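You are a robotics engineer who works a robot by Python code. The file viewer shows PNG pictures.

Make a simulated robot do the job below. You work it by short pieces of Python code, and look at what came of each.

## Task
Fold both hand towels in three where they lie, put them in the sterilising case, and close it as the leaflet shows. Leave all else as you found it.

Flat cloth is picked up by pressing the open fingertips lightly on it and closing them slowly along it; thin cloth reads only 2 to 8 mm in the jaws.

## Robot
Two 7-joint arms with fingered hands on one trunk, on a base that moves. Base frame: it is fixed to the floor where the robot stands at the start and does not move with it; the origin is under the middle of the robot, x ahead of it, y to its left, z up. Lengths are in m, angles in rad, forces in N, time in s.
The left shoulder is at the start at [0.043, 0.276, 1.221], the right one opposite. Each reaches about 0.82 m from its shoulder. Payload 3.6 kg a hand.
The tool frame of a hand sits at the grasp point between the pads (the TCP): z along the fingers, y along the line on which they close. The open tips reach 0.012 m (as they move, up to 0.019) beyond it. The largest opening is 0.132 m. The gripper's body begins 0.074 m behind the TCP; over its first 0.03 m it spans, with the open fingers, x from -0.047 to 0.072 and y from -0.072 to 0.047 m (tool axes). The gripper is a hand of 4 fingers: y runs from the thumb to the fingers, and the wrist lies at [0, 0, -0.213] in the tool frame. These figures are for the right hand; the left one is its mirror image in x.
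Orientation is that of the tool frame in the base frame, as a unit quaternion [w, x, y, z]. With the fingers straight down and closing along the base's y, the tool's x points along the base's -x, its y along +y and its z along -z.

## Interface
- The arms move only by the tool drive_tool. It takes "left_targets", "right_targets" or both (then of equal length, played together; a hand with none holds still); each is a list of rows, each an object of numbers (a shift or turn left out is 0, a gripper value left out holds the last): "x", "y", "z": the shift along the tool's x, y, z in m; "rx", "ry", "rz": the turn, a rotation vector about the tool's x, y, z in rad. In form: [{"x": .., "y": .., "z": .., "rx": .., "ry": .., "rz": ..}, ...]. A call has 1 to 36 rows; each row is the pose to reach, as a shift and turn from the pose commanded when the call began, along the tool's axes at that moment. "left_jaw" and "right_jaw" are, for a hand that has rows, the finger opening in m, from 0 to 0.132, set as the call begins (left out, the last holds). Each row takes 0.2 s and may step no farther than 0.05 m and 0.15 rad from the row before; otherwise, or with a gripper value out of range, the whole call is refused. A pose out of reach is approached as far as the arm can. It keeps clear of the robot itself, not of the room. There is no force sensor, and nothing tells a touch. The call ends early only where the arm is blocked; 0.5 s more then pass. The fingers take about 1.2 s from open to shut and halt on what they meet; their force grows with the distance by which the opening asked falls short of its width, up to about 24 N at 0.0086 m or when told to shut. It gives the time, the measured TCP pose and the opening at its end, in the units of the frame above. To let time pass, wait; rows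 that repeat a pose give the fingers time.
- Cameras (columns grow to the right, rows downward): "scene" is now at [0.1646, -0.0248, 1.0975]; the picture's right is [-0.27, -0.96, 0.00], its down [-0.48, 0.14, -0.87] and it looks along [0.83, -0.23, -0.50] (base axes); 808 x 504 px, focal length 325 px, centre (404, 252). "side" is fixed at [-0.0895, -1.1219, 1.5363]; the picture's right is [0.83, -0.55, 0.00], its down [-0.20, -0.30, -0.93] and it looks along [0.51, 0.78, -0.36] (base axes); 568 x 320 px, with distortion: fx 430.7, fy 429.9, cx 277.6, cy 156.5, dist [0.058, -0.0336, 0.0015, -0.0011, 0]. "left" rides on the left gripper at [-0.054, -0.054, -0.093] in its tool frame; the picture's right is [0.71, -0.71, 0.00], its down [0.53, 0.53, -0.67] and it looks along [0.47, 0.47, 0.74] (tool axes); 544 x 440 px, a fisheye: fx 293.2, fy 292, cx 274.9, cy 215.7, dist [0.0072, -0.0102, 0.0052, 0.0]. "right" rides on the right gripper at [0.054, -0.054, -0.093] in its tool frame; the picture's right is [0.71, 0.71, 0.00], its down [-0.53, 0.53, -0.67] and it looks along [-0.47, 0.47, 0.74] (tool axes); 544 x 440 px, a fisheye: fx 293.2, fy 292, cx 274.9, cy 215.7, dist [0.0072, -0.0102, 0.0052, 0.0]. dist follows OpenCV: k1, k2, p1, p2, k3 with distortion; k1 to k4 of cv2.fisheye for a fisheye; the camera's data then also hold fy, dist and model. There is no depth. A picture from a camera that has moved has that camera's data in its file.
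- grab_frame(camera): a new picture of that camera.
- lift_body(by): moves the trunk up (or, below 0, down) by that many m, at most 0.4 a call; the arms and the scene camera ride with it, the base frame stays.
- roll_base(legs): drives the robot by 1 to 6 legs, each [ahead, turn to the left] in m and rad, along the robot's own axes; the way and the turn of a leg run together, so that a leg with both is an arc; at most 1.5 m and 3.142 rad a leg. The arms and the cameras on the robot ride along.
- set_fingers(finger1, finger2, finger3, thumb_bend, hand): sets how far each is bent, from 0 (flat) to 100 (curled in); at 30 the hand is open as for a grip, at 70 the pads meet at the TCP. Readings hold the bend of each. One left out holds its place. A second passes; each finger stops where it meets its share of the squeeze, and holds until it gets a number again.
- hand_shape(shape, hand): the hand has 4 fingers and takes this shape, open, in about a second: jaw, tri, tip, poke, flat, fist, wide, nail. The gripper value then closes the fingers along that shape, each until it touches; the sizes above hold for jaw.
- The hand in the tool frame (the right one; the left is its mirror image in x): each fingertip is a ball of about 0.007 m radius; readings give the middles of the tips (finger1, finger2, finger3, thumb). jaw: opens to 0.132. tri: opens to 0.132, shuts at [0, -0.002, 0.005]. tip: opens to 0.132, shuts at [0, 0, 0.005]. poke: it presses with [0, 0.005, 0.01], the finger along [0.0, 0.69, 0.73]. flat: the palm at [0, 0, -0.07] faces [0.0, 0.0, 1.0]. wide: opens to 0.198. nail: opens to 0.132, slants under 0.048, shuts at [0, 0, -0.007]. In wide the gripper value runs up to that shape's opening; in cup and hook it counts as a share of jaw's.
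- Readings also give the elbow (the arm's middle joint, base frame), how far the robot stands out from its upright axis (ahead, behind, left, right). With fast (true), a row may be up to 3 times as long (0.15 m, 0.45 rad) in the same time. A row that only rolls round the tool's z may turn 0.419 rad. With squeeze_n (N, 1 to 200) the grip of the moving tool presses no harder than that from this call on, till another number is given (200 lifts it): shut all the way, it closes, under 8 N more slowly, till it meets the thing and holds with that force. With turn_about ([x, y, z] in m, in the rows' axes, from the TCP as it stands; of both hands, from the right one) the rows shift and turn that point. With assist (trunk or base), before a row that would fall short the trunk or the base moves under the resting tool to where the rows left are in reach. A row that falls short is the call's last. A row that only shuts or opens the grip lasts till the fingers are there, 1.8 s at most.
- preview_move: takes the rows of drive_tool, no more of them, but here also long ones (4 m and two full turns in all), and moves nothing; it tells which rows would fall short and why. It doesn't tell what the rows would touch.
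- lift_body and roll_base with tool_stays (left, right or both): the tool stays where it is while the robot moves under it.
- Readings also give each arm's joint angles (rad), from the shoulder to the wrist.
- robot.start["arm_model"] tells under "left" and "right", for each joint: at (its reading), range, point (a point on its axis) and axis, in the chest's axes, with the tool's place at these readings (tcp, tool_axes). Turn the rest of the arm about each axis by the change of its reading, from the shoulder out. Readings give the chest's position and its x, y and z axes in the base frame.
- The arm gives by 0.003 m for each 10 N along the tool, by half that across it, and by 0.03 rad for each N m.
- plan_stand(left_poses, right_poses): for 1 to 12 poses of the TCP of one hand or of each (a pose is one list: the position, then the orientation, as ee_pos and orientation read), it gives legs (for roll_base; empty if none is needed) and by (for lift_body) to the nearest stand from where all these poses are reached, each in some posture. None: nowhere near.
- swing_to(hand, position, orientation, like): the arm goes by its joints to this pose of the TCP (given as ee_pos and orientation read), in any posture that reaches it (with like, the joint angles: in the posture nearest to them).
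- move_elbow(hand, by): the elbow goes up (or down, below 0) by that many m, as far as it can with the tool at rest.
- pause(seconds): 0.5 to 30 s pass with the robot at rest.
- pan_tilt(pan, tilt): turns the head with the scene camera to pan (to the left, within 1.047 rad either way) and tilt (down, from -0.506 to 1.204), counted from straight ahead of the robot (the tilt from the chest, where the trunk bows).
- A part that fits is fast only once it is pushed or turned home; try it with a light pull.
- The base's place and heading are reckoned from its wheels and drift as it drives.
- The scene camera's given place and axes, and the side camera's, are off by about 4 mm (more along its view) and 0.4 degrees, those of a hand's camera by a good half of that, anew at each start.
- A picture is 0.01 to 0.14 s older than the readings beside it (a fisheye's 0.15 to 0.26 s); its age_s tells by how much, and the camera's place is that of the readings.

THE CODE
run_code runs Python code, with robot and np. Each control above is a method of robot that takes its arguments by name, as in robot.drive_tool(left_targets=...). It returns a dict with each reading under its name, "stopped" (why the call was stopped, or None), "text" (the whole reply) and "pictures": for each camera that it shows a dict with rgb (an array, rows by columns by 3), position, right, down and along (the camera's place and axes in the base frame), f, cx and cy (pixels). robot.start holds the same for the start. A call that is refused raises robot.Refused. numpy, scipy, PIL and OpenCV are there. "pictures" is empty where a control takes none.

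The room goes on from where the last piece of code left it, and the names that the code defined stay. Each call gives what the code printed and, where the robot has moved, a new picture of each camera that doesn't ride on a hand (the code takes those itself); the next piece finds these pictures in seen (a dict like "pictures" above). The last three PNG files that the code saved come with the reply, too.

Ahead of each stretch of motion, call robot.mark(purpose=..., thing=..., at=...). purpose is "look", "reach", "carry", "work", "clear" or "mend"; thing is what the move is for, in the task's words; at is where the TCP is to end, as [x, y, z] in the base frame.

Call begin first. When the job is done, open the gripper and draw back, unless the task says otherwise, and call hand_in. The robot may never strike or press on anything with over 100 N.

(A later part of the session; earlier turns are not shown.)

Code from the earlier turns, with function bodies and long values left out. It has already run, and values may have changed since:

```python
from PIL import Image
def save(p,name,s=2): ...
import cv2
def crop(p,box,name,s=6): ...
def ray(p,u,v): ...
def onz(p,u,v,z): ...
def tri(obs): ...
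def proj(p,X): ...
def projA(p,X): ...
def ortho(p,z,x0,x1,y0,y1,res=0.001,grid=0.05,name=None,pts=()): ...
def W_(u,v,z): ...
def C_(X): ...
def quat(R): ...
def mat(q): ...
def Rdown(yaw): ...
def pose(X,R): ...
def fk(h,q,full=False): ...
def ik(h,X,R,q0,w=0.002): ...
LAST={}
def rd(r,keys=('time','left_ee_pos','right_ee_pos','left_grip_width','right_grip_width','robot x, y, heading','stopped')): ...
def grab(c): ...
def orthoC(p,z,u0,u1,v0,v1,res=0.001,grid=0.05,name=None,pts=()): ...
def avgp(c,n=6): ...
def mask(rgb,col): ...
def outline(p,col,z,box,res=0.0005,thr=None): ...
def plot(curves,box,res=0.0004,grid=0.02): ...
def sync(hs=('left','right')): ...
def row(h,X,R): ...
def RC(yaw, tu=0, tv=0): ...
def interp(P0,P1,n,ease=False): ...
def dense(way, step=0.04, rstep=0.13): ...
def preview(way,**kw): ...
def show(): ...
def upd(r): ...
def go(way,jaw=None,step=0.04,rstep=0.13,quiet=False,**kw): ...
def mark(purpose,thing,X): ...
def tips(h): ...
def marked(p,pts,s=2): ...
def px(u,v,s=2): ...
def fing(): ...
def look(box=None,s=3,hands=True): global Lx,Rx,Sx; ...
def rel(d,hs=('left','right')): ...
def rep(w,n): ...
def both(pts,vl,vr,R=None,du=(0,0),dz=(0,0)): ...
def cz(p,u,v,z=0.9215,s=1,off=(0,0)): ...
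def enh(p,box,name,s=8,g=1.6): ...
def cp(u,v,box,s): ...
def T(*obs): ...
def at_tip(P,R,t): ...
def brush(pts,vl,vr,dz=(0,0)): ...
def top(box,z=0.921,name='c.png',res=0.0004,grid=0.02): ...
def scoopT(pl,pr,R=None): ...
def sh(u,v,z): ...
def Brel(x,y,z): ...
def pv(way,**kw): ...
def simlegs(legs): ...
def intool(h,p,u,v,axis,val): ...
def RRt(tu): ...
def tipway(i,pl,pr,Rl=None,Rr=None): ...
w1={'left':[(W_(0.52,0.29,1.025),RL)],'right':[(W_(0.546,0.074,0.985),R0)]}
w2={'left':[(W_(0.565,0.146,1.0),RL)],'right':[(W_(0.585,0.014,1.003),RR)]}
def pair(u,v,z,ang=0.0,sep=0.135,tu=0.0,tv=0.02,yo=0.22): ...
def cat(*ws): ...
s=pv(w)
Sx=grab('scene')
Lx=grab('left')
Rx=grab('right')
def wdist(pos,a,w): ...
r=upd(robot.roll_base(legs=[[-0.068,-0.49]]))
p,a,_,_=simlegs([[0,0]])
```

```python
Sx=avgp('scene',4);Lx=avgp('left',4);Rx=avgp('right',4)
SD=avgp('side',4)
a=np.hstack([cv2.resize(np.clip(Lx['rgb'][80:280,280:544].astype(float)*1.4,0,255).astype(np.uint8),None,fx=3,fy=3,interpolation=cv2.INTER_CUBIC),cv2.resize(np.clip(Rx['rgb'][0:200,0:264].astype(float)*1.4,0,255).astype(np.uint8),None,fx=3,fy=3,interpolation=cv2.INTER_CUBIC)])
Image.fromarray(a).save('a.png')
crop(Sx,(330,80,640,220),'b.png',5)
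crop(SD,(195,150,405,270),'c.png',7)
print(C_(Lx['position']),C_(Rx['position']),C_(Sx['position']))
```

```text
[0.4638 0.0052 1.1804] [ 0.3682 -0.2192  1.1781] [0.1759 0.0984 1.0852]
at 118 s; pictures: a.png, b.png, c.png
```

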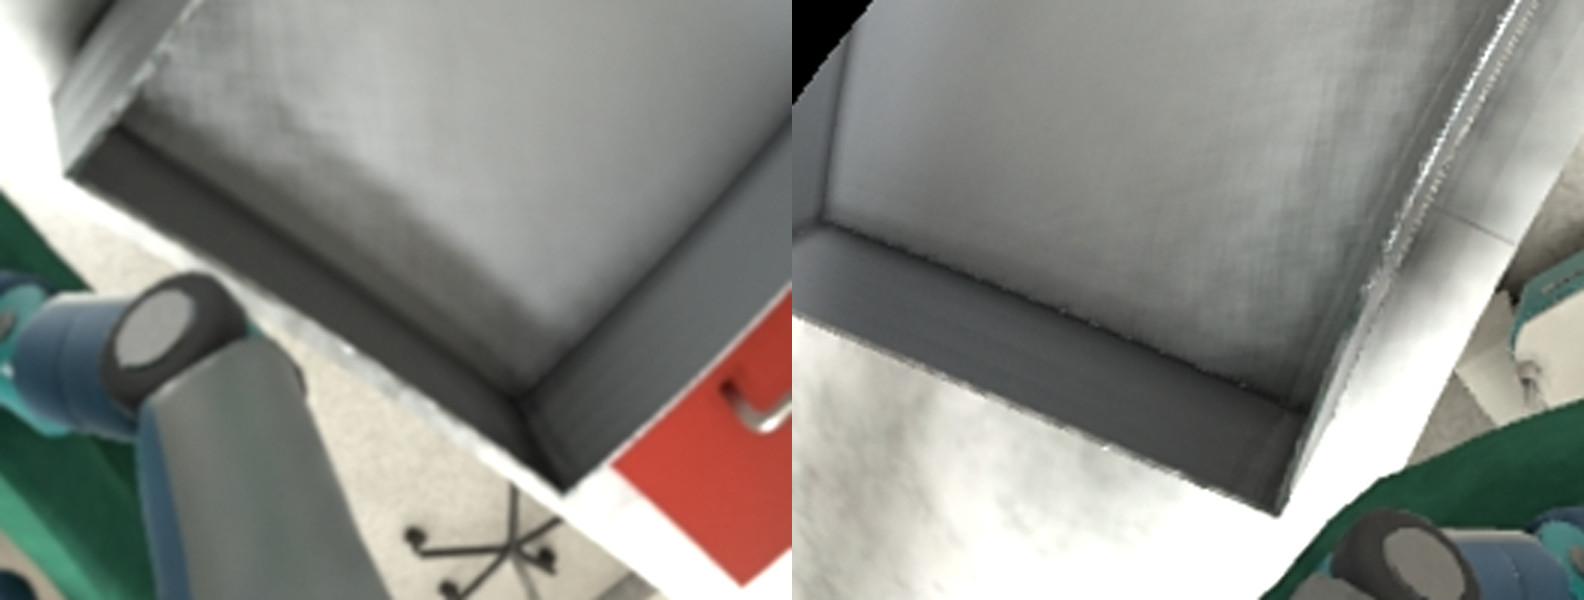

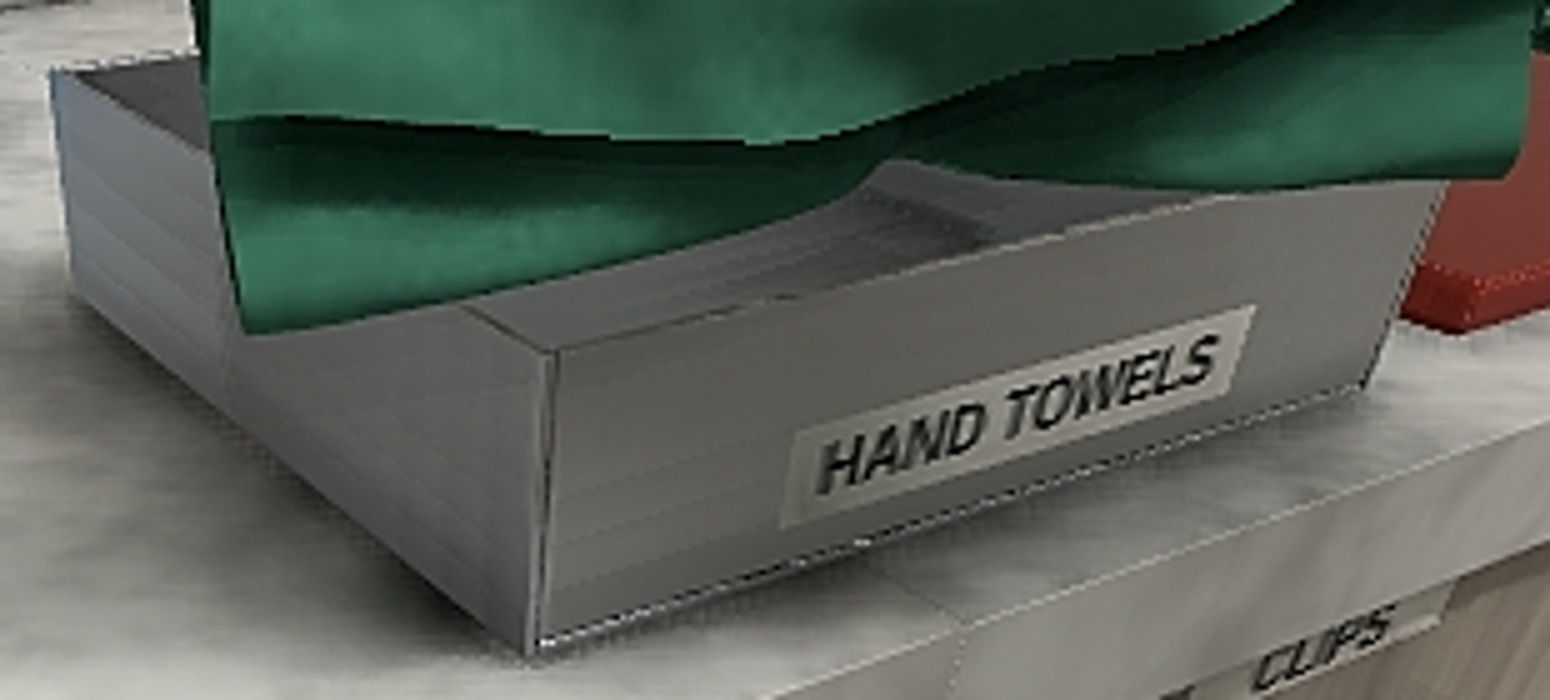

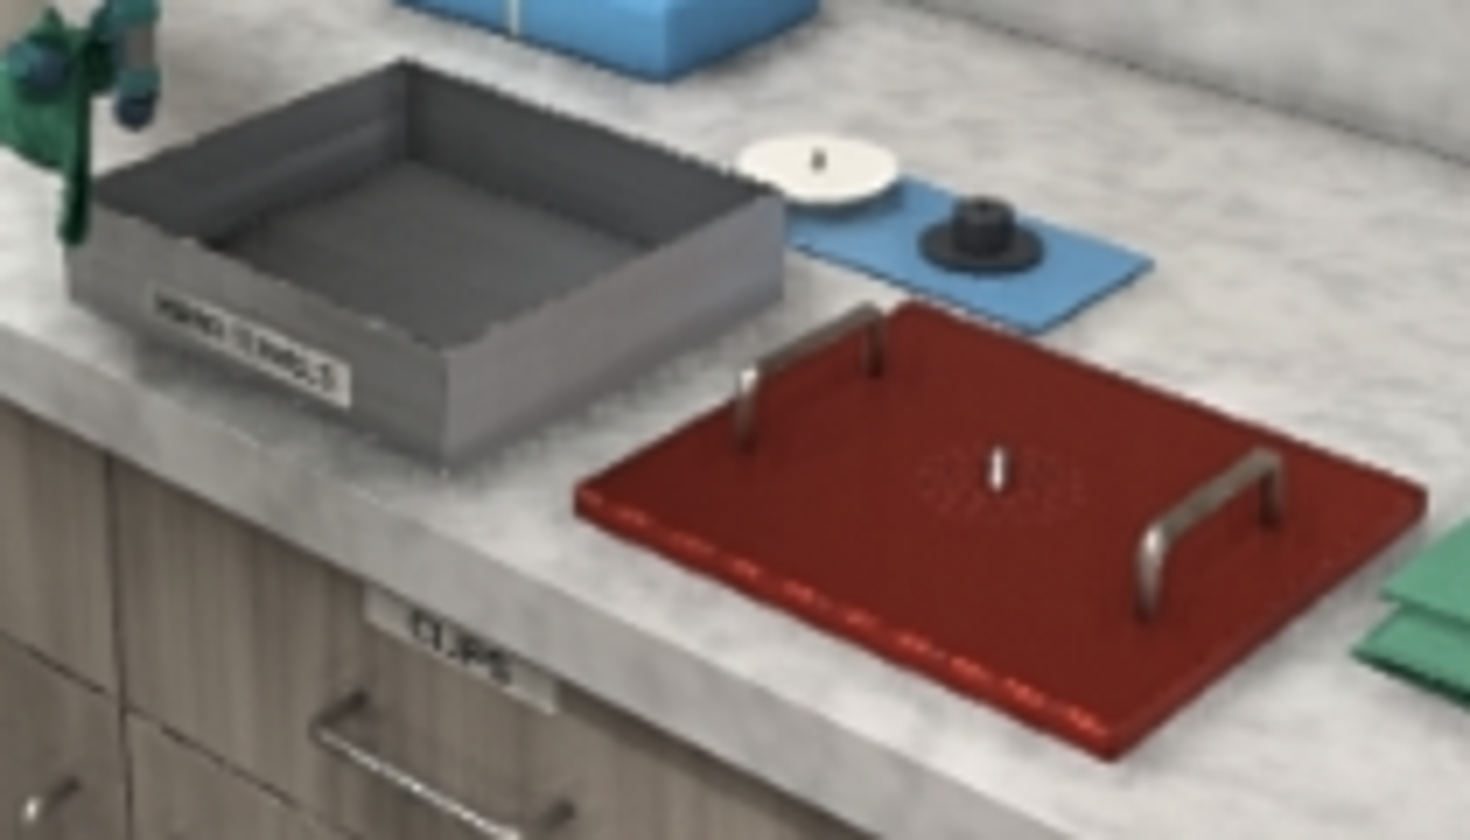

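```python
bL=(280,80,544,280);bR=(0,0,264,200);bS=(330,80,640,220);bD=(195,150,405,270)
oL=lambda u,v:(Lx,*cp(u,v,bL,3)); oR=lambda u,v:(Rx,*cp(u-792,v,bR,3)); oS=lambda u,v:(Sx,*cp(u,v,bS,5)); oD=lambda u,v:(SD,*cp(u,v,bD,7))
print('NLtop LR',T(oL(65,177),oR(1279,517)),'LS',T(oL(65,177),oS(545,352)),'RS',T(oR(1279,517),oS(545,352)))
Z=lambda o,z:C_(onz(*o,z))
for z in (0.975,0.98):
    print(z,'NR L',Z(oL(565,496),z),'NL L',Z(oL(65,177),z),'NL R',Z(oR(1279,517),z),'NL S',Z(oS(545,352),z),'FL S',Z(oS(52,70),z))
    print(' side',[Z(oD(*q),z) for q in ((66,196),(404,60),(787,192),(446,350))])
print('floor NR L',Z(oL(517,403),0.923),'NL R',Z(oR(1305,412),0.923),'FL R',Z(oR(826,220),0.923))
print('side bot',[Z(oD(*q),0.92) for q in ((68,302),(785,298),(446,468))])
print('side lid bot',[Z(oD(*q),0.92) for q in ((574,517),(1110,764),(1428,515))])
print('scene bot',Z(oS(530,658),0.92),Z(oS(1366,388),0.92),Z(oS(72,297),0.92))
```

```text
NLtop LR (array([ 0.3876, -0.0602,  0.9733]), [0.0011, 0.0011]) LS (array([ 0.3875, -0.0601,  0.98  ]), [0.0025, 0.0025]) RS (array([ 0.3886, -0.0646,  0.9793]), [0.0009, 0.0009])
0.975 NR L [ 0.3845 -0.3037  0.975 ] NL L [ 0.3871 -0.0593  0.975 ] NL R [ 0.3884 -0.0621  0.975 ] NL S [ 0.3987 -0.0714  0.975 ] FL S [ 0.6282 -0.0733  0.975 ]
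 side [array([ 0.4146, -0.041 ,  0.975 ]), array([ 0.6391, -0.0344,  0.975 ]), array([ 0.6385, -0.2841,  0.975 ]), array([ 0.419 , -0.2796,  0.975 ])]
0.98 NR L [ 0.3864 -0.2961  0.98  ] NL L [ 0.389  -0.0577  0.98  ] NL R [ 0.3879 -0.0659  0.98  ] NL S [ 0.3886 -0.0637  0.98  ] FL S [ 0.6077 -0.0655  0.98  ]
 side [array([ 0.4076, -0.0501,  0.98  ]), array([ 0.6301, -0.0436,  0.98  ]), array([ 0.6296, -0.291 ,  0.98  ]), array([ 0.4119, -0.2866,  0.98  ])]
floor NR L [ 0.3878 -0.3002  0.923 ] NL R [ 0.3971 -0.0664  0.923 ] FL R [ 0.607  -0.0709  0.923 ]
side bot [array([ 0.4146, -0.0373,  0.92  ]), array([ 0.6404, -0.2831,  0.92  ]), array([ 0.4187, -0.2787,  0.92  ])]
side lid bot [array([ 0.4243, -0.3455,  0.92  ]), array([ 0.4234, -0.5993,  0.92  ]), array([ 0.6571, -0.5997,  0.92  ])]
scene bot [ 0.388  -0.0647  0.92  ] [ 0.3838 -0.3196  0.92  ] [ 0.6117 -0.0653  0.92  ]
at 118 s; pictures: none, as the robot has not moved
```

```python
VC=-0.185
w1=cat(pair(0.42,-0.15,1.092,-0.2,0.134),pair(0.452,VC,1.085,0,0.134),pair(0.456,VC,1.035,0,0.134))
w2=cat(pair(0.465,VC,1.012,0,0.134,tu=0.03),pair(0.49,VC,0.992,0,0.134,tu=0.1),pair(0.52,VC,0.972,0,0.134,tu=0.2),pair(0.545,VC,0.957,0,0.134,tu=0.28),pair(0.556,VC,0.948,0,0.134,tu=0.32))
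s=pv(cat(w1,w2));print(s)
if 'every row' in s:
    upd(robot.set_fingers(finger1=0,hand='left'));upd(robot.set_fingers(finger1=0,hand='right'))
    go(w1);fing()
    look((200,0,620,260),3)
    for h in ('left','right'): print(C_(tips(h)[0]))
```

```text
Traceback (most recent call last):
  File "code81", line 2, in <module>
    w1=cat(pair(0.42,-0.15,1.092,-0.2,0.134),pair(0.452,VC,1.085,0,0.134),pair(0.456,VC,1.035,0,0.134))
           ~~~~^^^^^^^^^^^^^^^^^^^^^^^^^^^^^
  File "code74", line 3, in pair
    return {'left':[(W_(u+d[0],v+d[1],z),RC(np.pi/2+yo+ang,tu,tv))],'right':[(W_(u-d[0],v-d[1],z),RC(np.pi/2+yo+ang,tu,-tv))]}
                     ~~^^^^^^^^^^^^^^^^^
  File "code5", line 9, in W_
    def W_(u,v,z): return u*U+v*V+z*Z
                                  ~^~
TypeError: unsupported operand type(s) for *: 'float' and 'function'
at 118 s; pictures: none, as the robot has not moved
```

```python
oz=lambda o,z:C_(onz(*o,z))
Z=np.array([0,0,1.0]);print(W_(0,0,1),C_(W_(0.4,0.1,1)))
VC=-0.185
w1=cat(pair(0.42,-0.15,1.092,-0.2,0.134),pair(0.452,VC,1.085,0,0.134),pair(0.456,VC,1.035,0,0.134))
w2=cat(pair(0.465,VC,1.012,0,0.134,tu=0.03),pair(0.49,VC,0.992,0,0.134,tu=0.1),pair(0.52,VC,0.972,0,0.134,tu=0.2),pair(0.545,VC,0.957,0,0.134,tu=0.28),pair(0.556,VC,0.948,0,0.134,tu=0.32))
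s=pv(cat(w1,w2));print(s)
if 'every row' in s:
    upd(robot.set_fingers(finger1=0,hand='left'));upd(robot.set_fingers(finger1=0,hand='right'))
    go(w1);fing()
    look((200,0,620,260),3)
    for h in ('left','right'): print(C_(tips(h)[0]))
```

```text
[0. 0. 1.] [0.4 0.1 1. ]
every row is in reach
t=122.0 | left [ 0.4554 -0.1163  1.0343] err [-0.0006  0.0017 -0.0007] w=0.0846 | right [ 0.4576 -0.2534  1.0355] err [ 0.0016 -0.0014  0.0005] w=0.0832 | stopped: None
   left [0.0, 69.0, 0.0, 71.0] [-0.0007  0.0115  0.0017 -0.0005 -0.0037  0.0026] tipz [1.0482 1.0326 1.0463 1.0317] rot [0.0027 0.0024 0.0019]
   right [4.0, 69.0, 8.0, 68.0] [ 0.      0.0115  0.0013  0.0001 -0.0033  0.003 ] tipz [1.0484 1.0343 1.0419 1.0325] rot [-0.0026  0.0004 -0.0025]
[ 0.4329 -0.0201  1.0482]
[ 0.4789 -0.3477  1.0484]
at 123 s; pictures: scene, side, b.png, a.png
```

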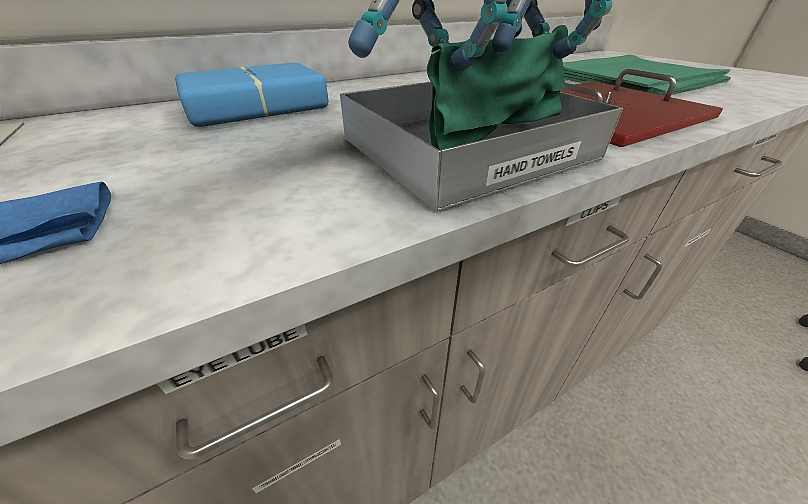

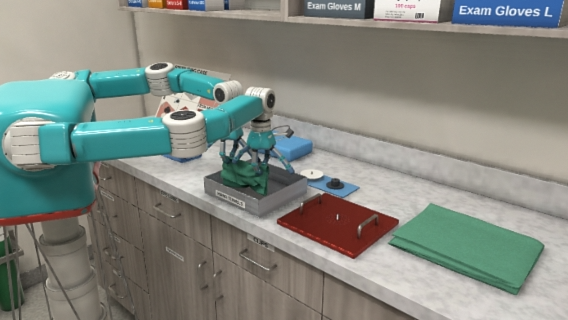

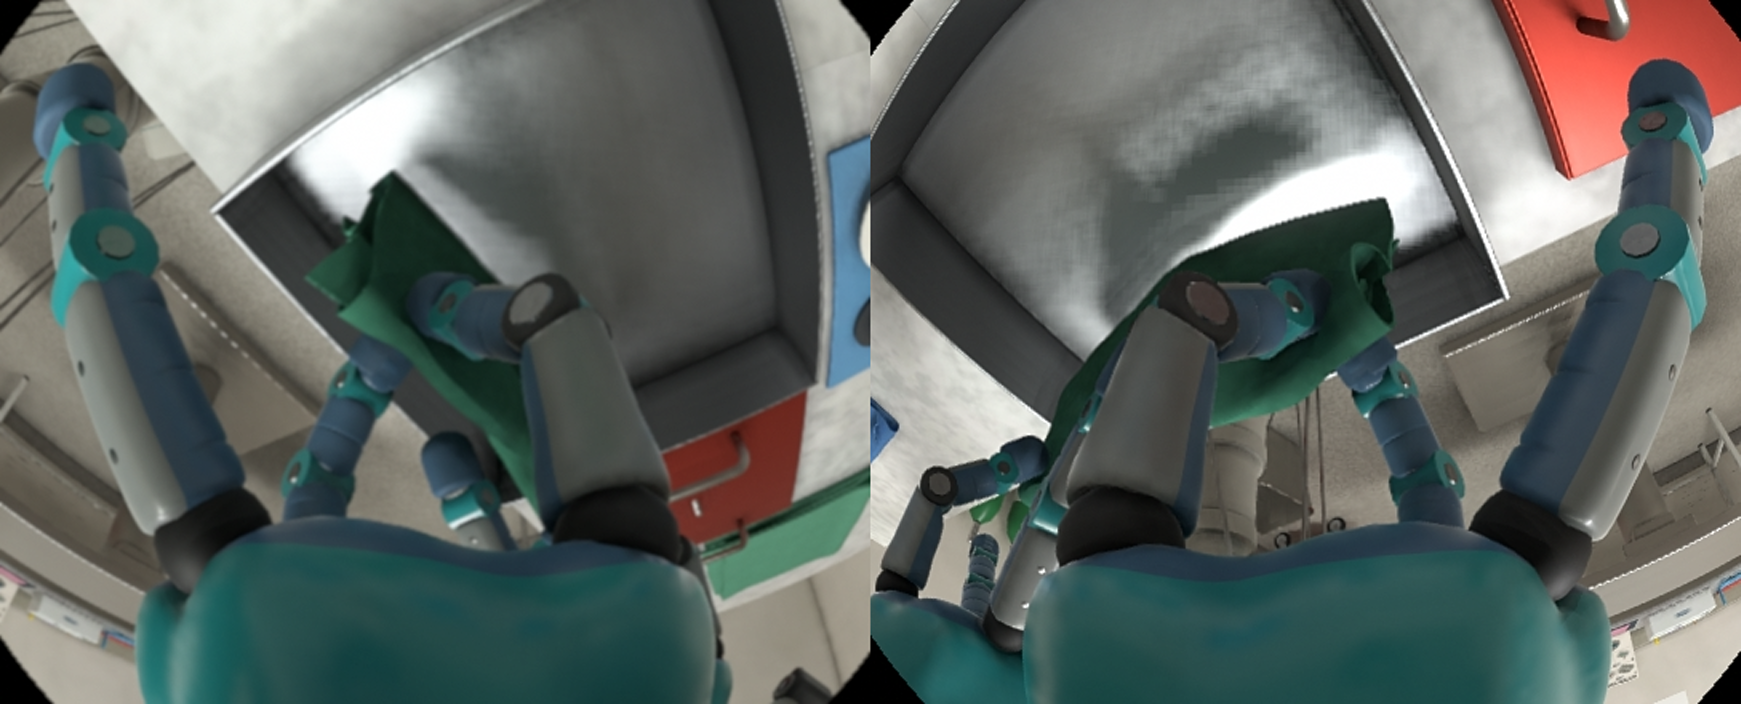

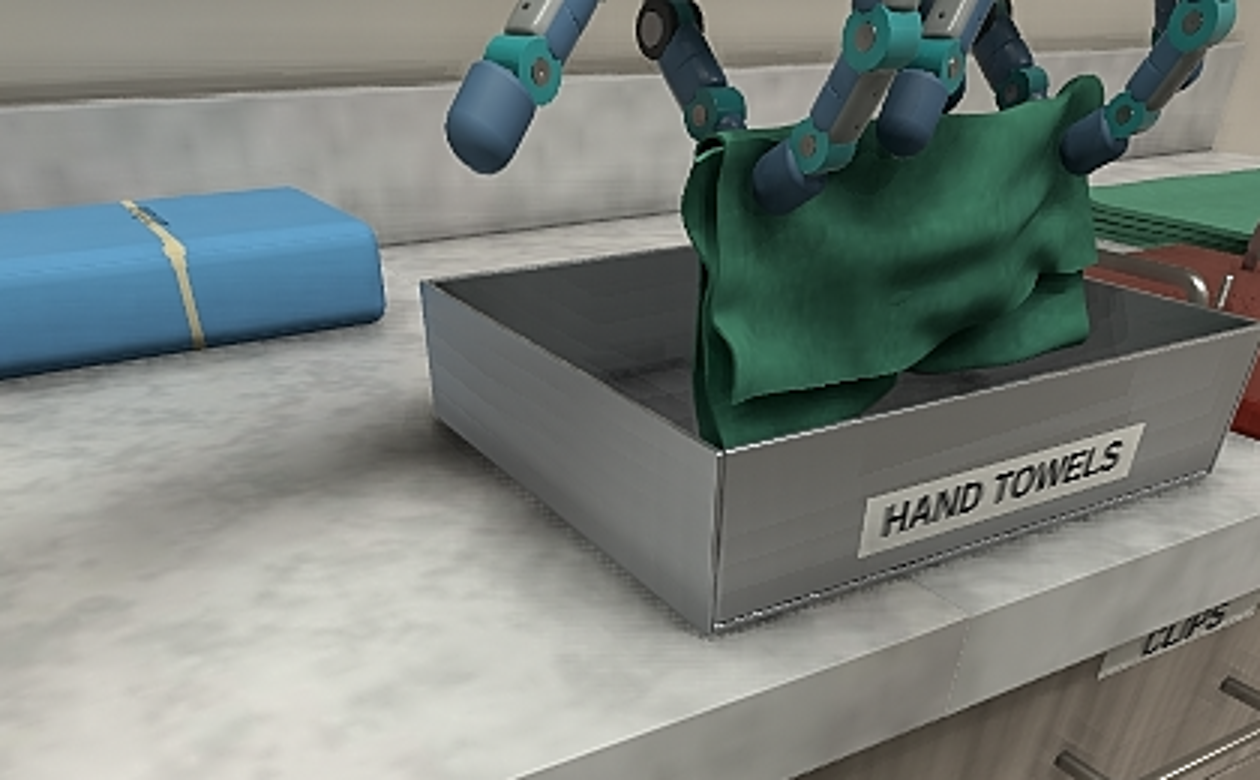

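```python
print('NL',cz(Lx,214,211,0.977,1.6),'NR',cz(Rx,1507-870.4,298,0.977,1.6),'FR',cz(Lx,817,385,0.977,1.6))
go(w2,step=0.03);fing()
look((300,0,640,220),4)
```

```text
NL [ 0.3883 -0.0617  0.977 ] NR [ 0.3811 -0.307   0.977 ] FR [ 0.6004 -0.3097  0.977 ]
t=126.2 | left [ 0.5556 -0.1176  0.9483] err [-0.0004  0.0004  0.0003] w=0.0846 | right [ 0.5557 -0.2542  0.9477] err [-0.0003 -0.0022 -0.0003] w=0.0832 | stopped: None
   left [0.0, 69.0, 0.0, 71.0] [-0.0007  0.0115  0.0017 -0.0005 -0.0037  0.0026] tipz [0.9544 0.9431 0.9667 0.947 ] rot [ 0.0017 -0.0001 -0.0005]
   right [4.0, 69.0, 8.0, 68.0] [ 0.      0.0115  0.0013  0.0001 -0.0033  0.003 ] tipz [0.9664 0.943  0.9474 0.9459] rot [ 0.0016 -0.0023 -0.0013]
at 127 s; pictures: scene, side, b.png, a.png
```

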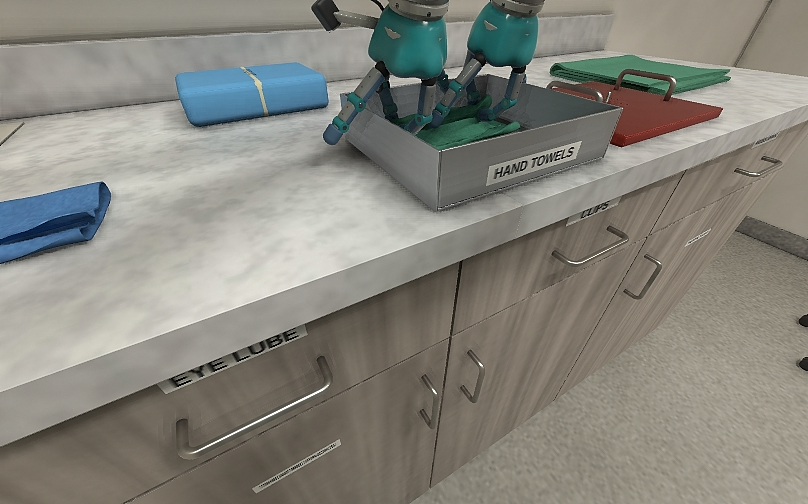

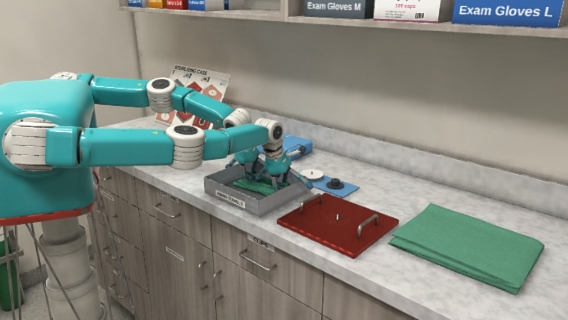

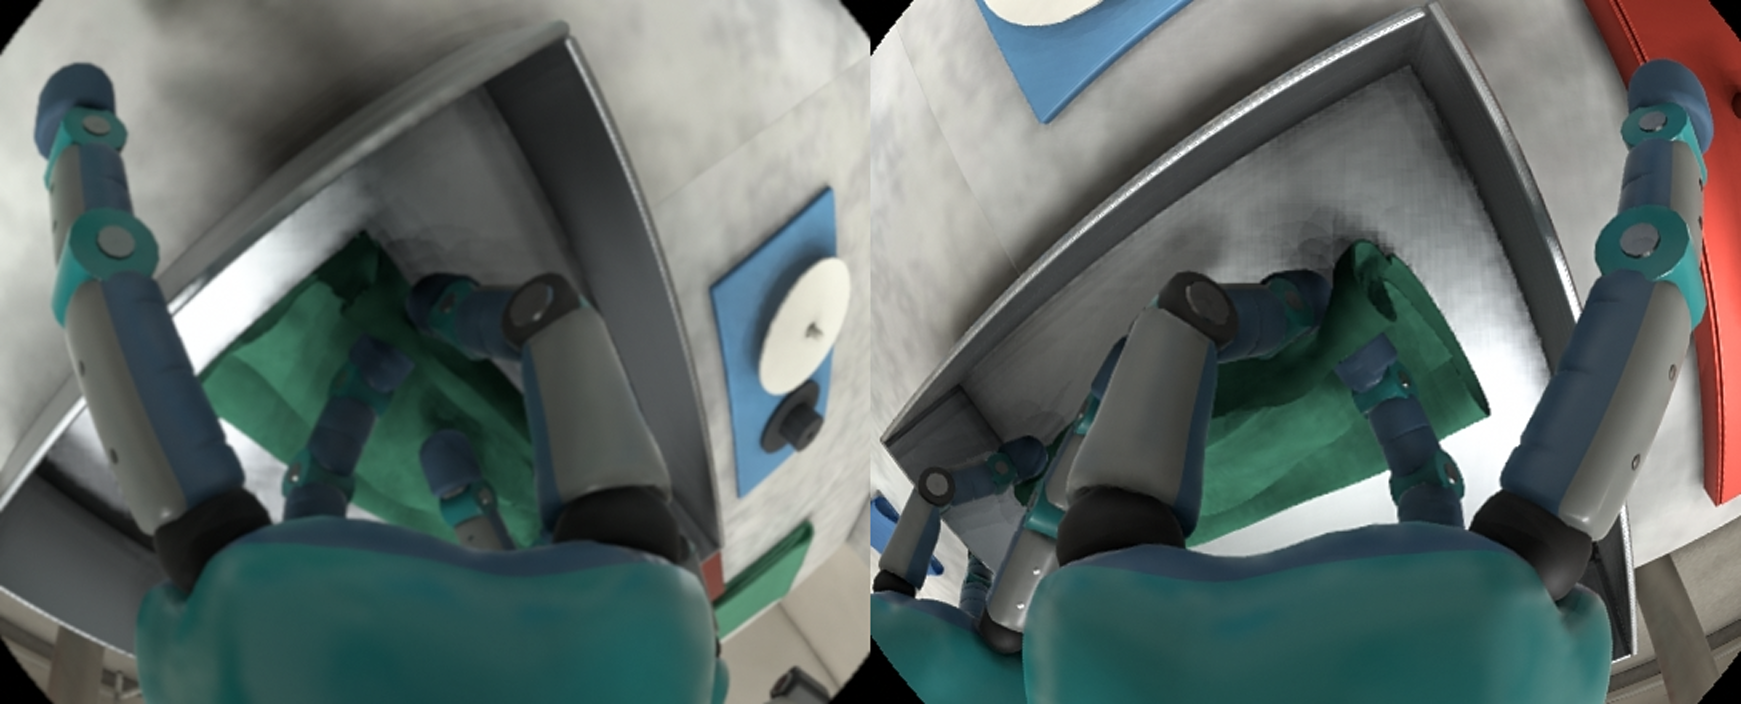

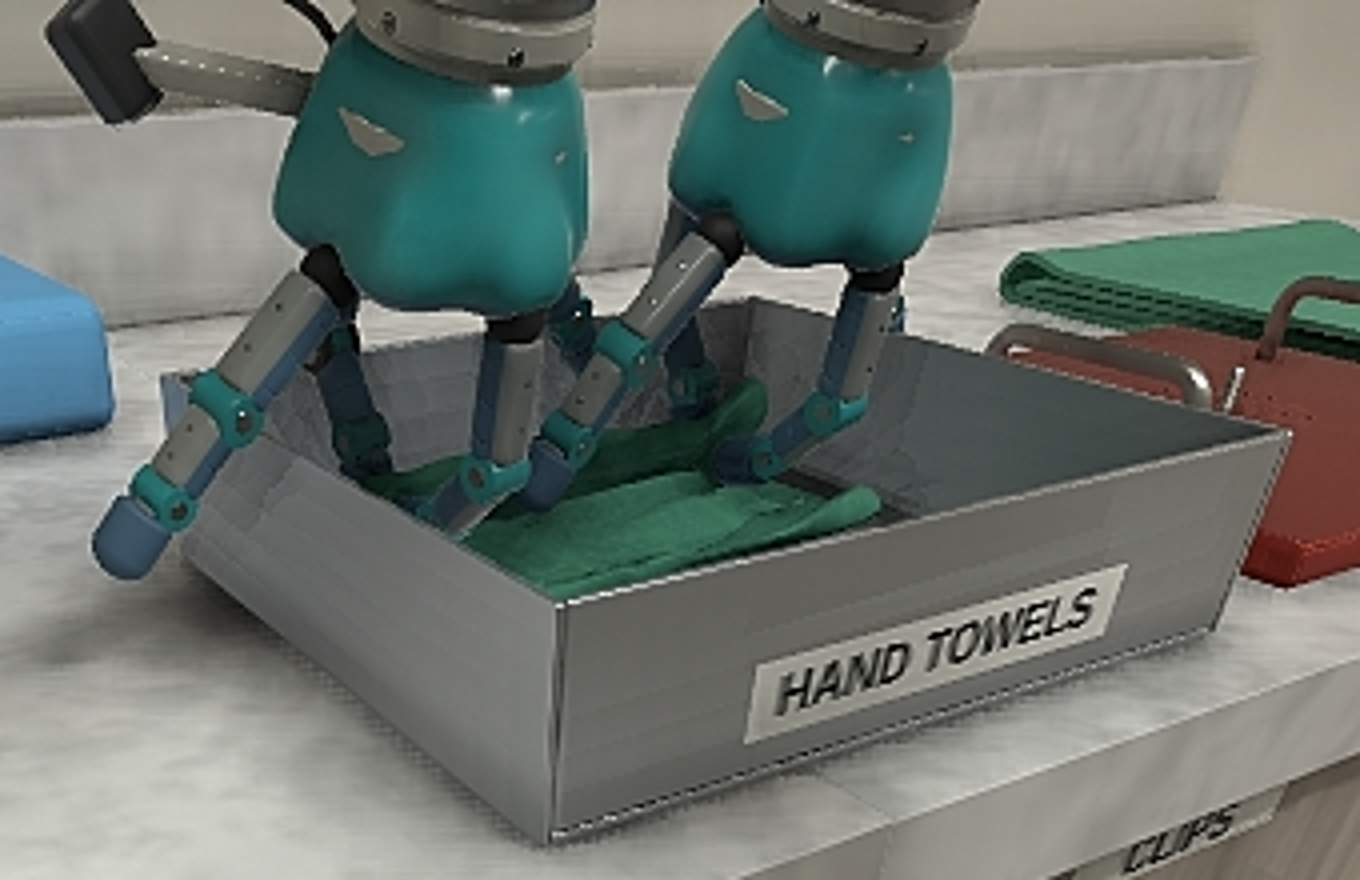

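```python
mark('clear','green hand towel',W_(0.47,-0.252,1.04))
w=cat(pair(0.552,VC,0.985,0,0.134,tu=0.3),pair(0.51,VC+0.01,1.04,0,0.136,tu=0.12))
s=pv(w);print(s)
upd(robot.set_fingers(finger2=59,thumb_bend=59,hand='left'));upd(robot.set_fingers(finger2=59,thumb_bend=59,hand='right'))
fing()
if 'every row' in s:
    go(w);fing()
    look((330,40,630,220),5)
    top((0.40,0.62,-0.32,-0.04),z=0.927)
```

```text
every row is in reach
   left [0.0, 59.0, 0.0, 59.0] [-0.0002  0.025   0.0045 -0.0008 -0.0237  0.0048] tipz [0.9544 0.9362 0.9667 0.9511] rot [ 0.0017 -0.0001 -0.0005]
   right [4.0, 59.0, 8.0, 60.0] [-0.0003  0.0247  0.0048  0.0002 -0.0249  0.0064] tipz [0.9666 0.9358 0.9476 0.9495] rot [ 0.0016 -0.0023 -0.0013]
t=130.0 | left [ 0.5087 -0.1053  1.0402] err [-0.0013  0.0017  0.0002] w=0.0879 | right [ 0.5114 -0.2449  1.0402] err [ 0.0014 -0.0019  0.0002] w=0.0871 | stopped: None
   left [0.0, 59.0, 0.0, 59.0] [-0.0002  0.025   0.0045 -0.0008 -0.0237  0.0048] tipz [1.051  1.0327 1.0551 1.0383] rot [-0.0008 -0.0006 -0.0014]
   right [4.0, 59.0, 8.0, 60.0] [-0.0003  0.0247  0.0048  0.0002 -0.0249  0.0064] tipz [1.0555 1.0327 1.0441 1.0366] rot [-0.0017  0.0015 -0.0035]
at 130 s; pictures: scene, side, b.png, a.png, c.png
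```

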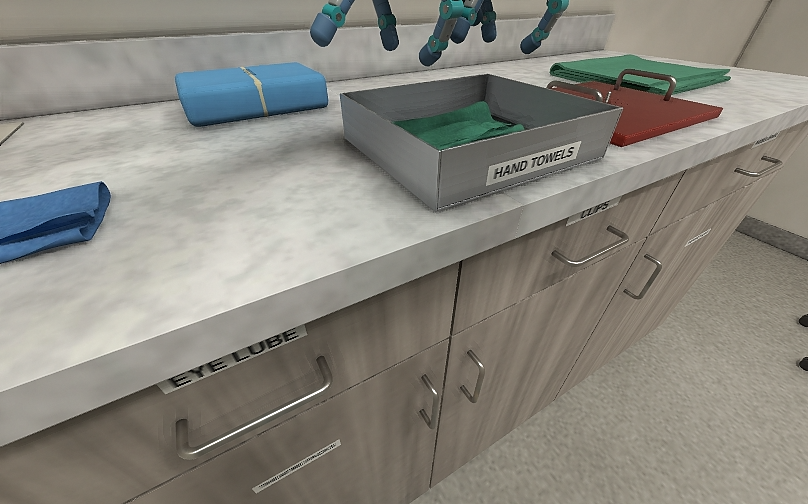

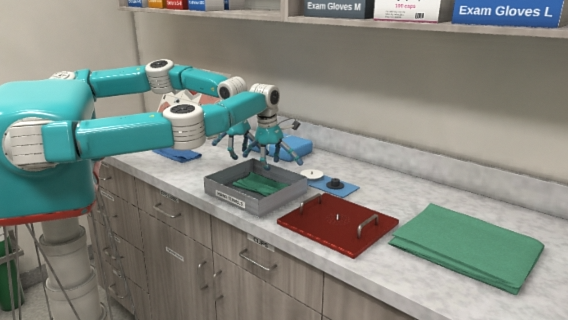

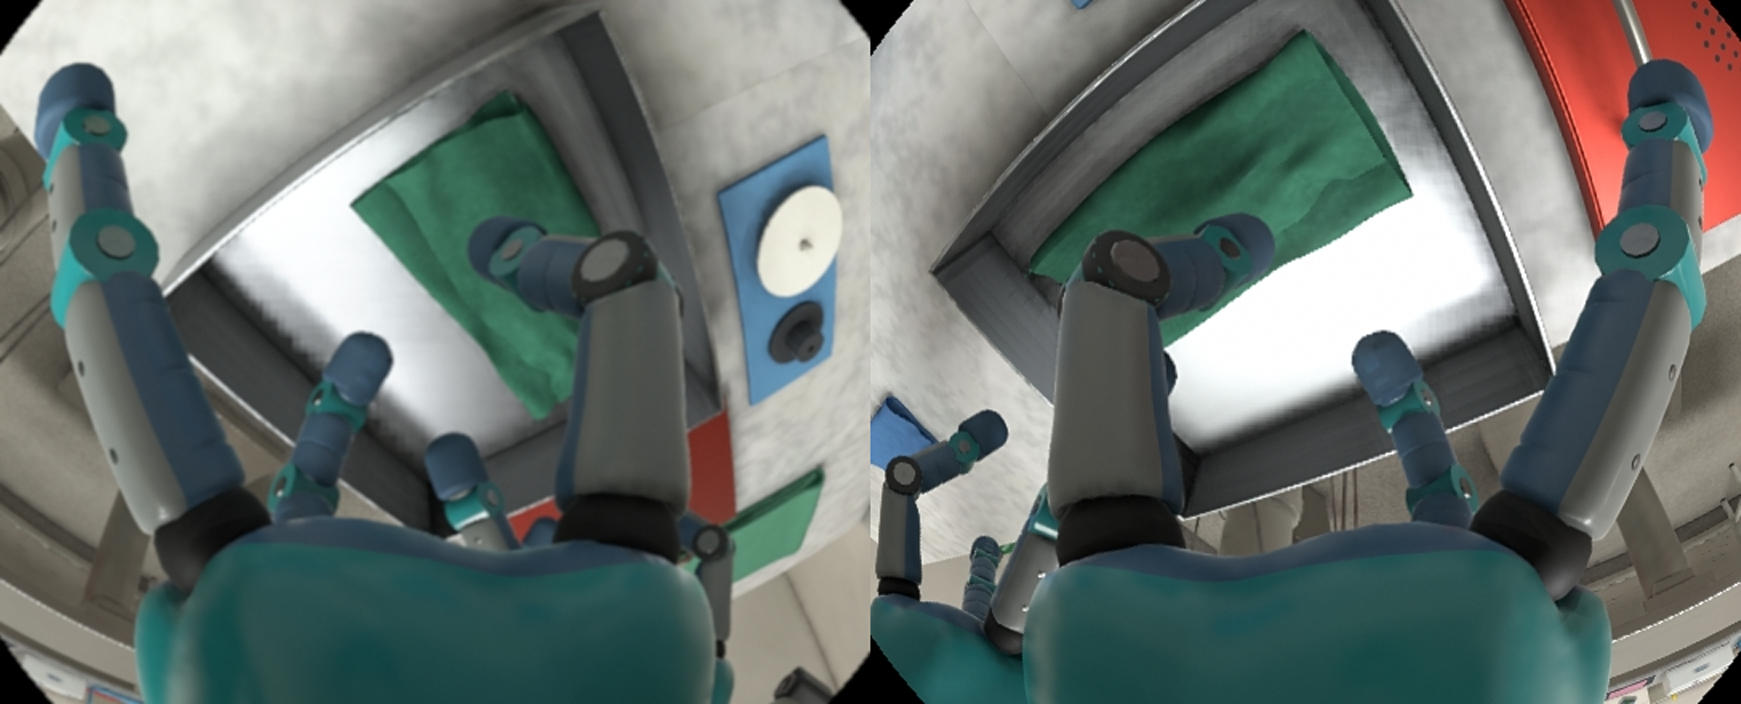

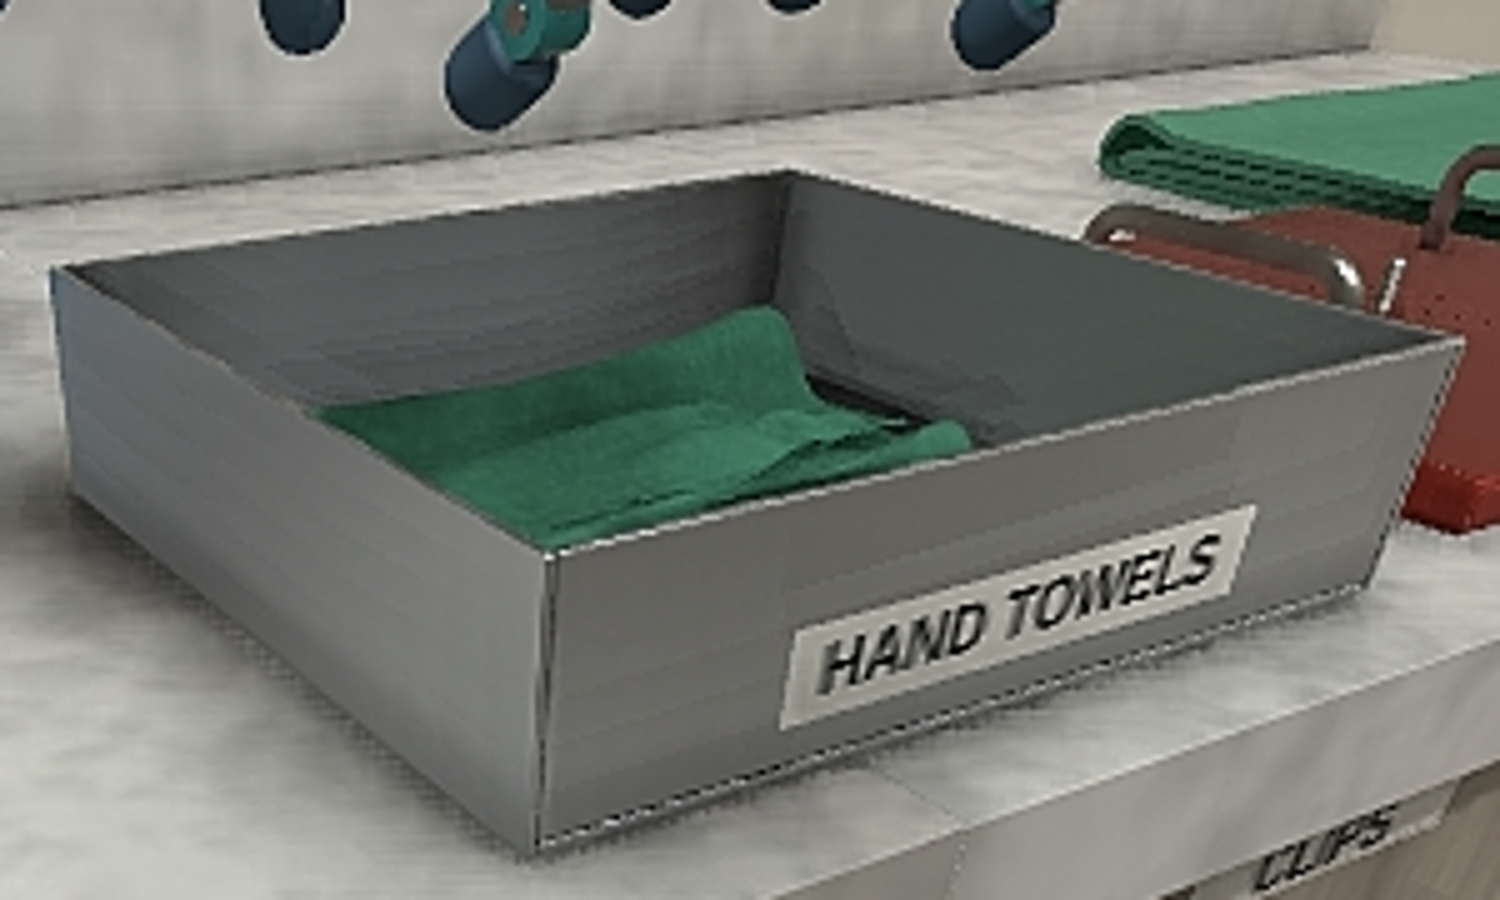

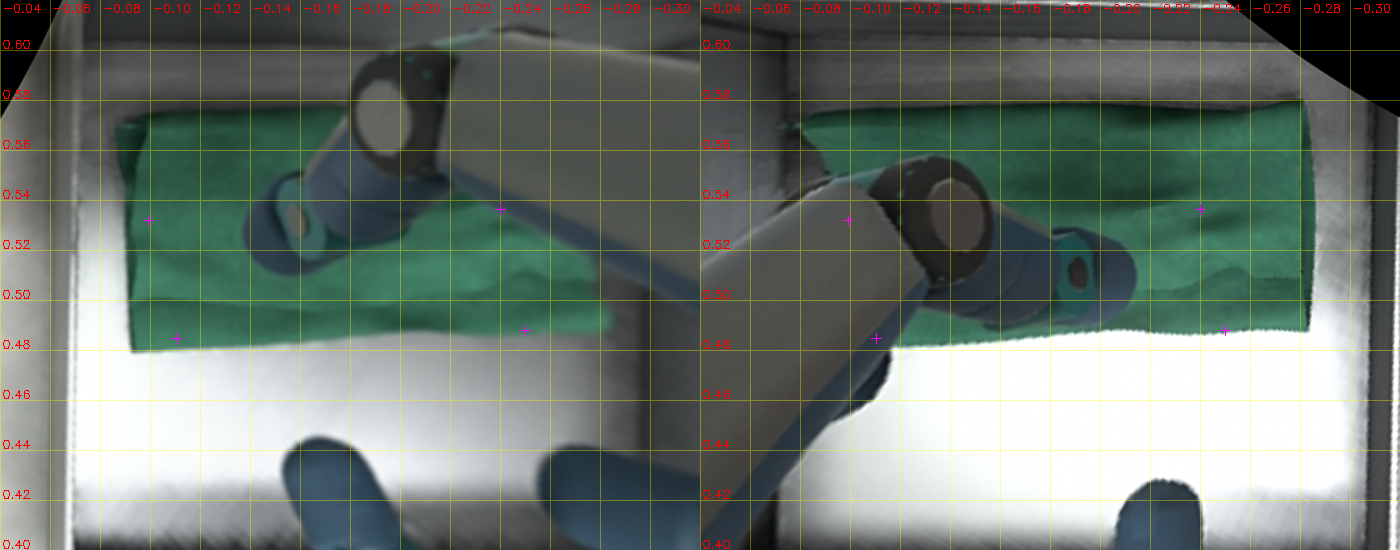

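```python
mark('reach','blue hand towel',W_(0.585,0.235,0.935))
r=upd(robot.roll_base(legs=[[0.0,0.72]]));print(r.get('stopped'))
sync();show();print(simlegs([[0,0]]))
Sx=avgp('scene',3)
orthoC(Sx,0.923,0.44,0.70,0.12,0.50,res=0.0004,grid=0.02,name='c.png')
w=cat(pair(0.59,0.26,1.03,0.35,0.138),pair(0.58,0.302,0.995,0,0.136))
print(pv(w))
```

```text
None
t=132.9 | left [0.5833 0.2415 1.0417] err [0. 0. 0.] w=0.0879 | right [0.6753 0.1379 1.0422] err [0. 0. 0.] w=0.0871 | stopped: None
(array([0.0398, 0.1444]), 0.178, np.float64(0.3257072452276878), np.float64(-0.24607033495893613))
every row is in reach
at 133 s; pictures: scene, side, c.png
```

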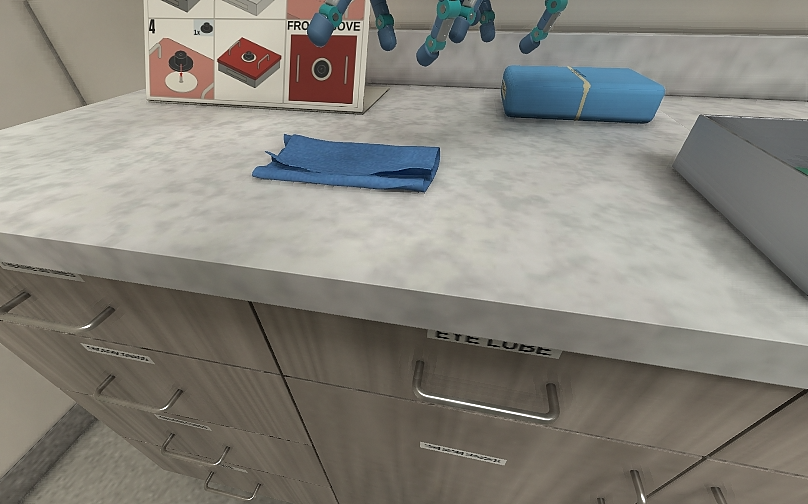

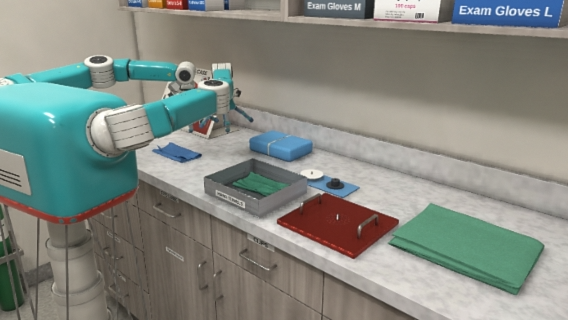

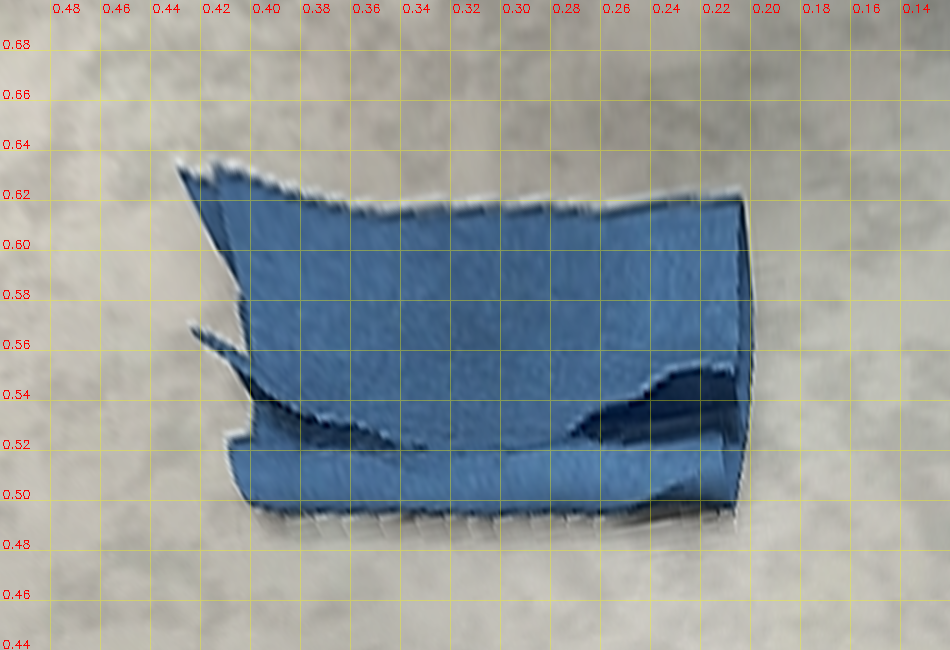

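```python
go(w);fing()
look((230,100,470,220),6)
top((0.47,0.66,0.17,0.44),z=0.928)
```

```text
t=134.8 | left [0.5801 0.3695 0.995 ] err [ 0.0001 -0.0005  0.    ] w=0.0879 | right [0.5804 0.2355 0.9938] err [ 0.0004  0.0015 -0.0012] w=0.0871 | stopped: None
   left [0.0, 59.0, 0.0, 59.0] [-0.0002  0.025   0.0045 -0.0008 -0.0237  0.0048] tipz [1.0083 0.9903 1.0077 0.9904] rot [-0.0031 -0.0031 -0.0053]
   right [4.0, 59.0, 8.0, 60.0] [-0.0003  0.0247  0.0048  0.0002 -0.0249  0.0064] tipz [1.0069 0.9891 1.     0.9873] rot [-0.0041 -0.001   0.0019]
at 135 s; pictures: scene, side, b.png, a.png, c.png
```

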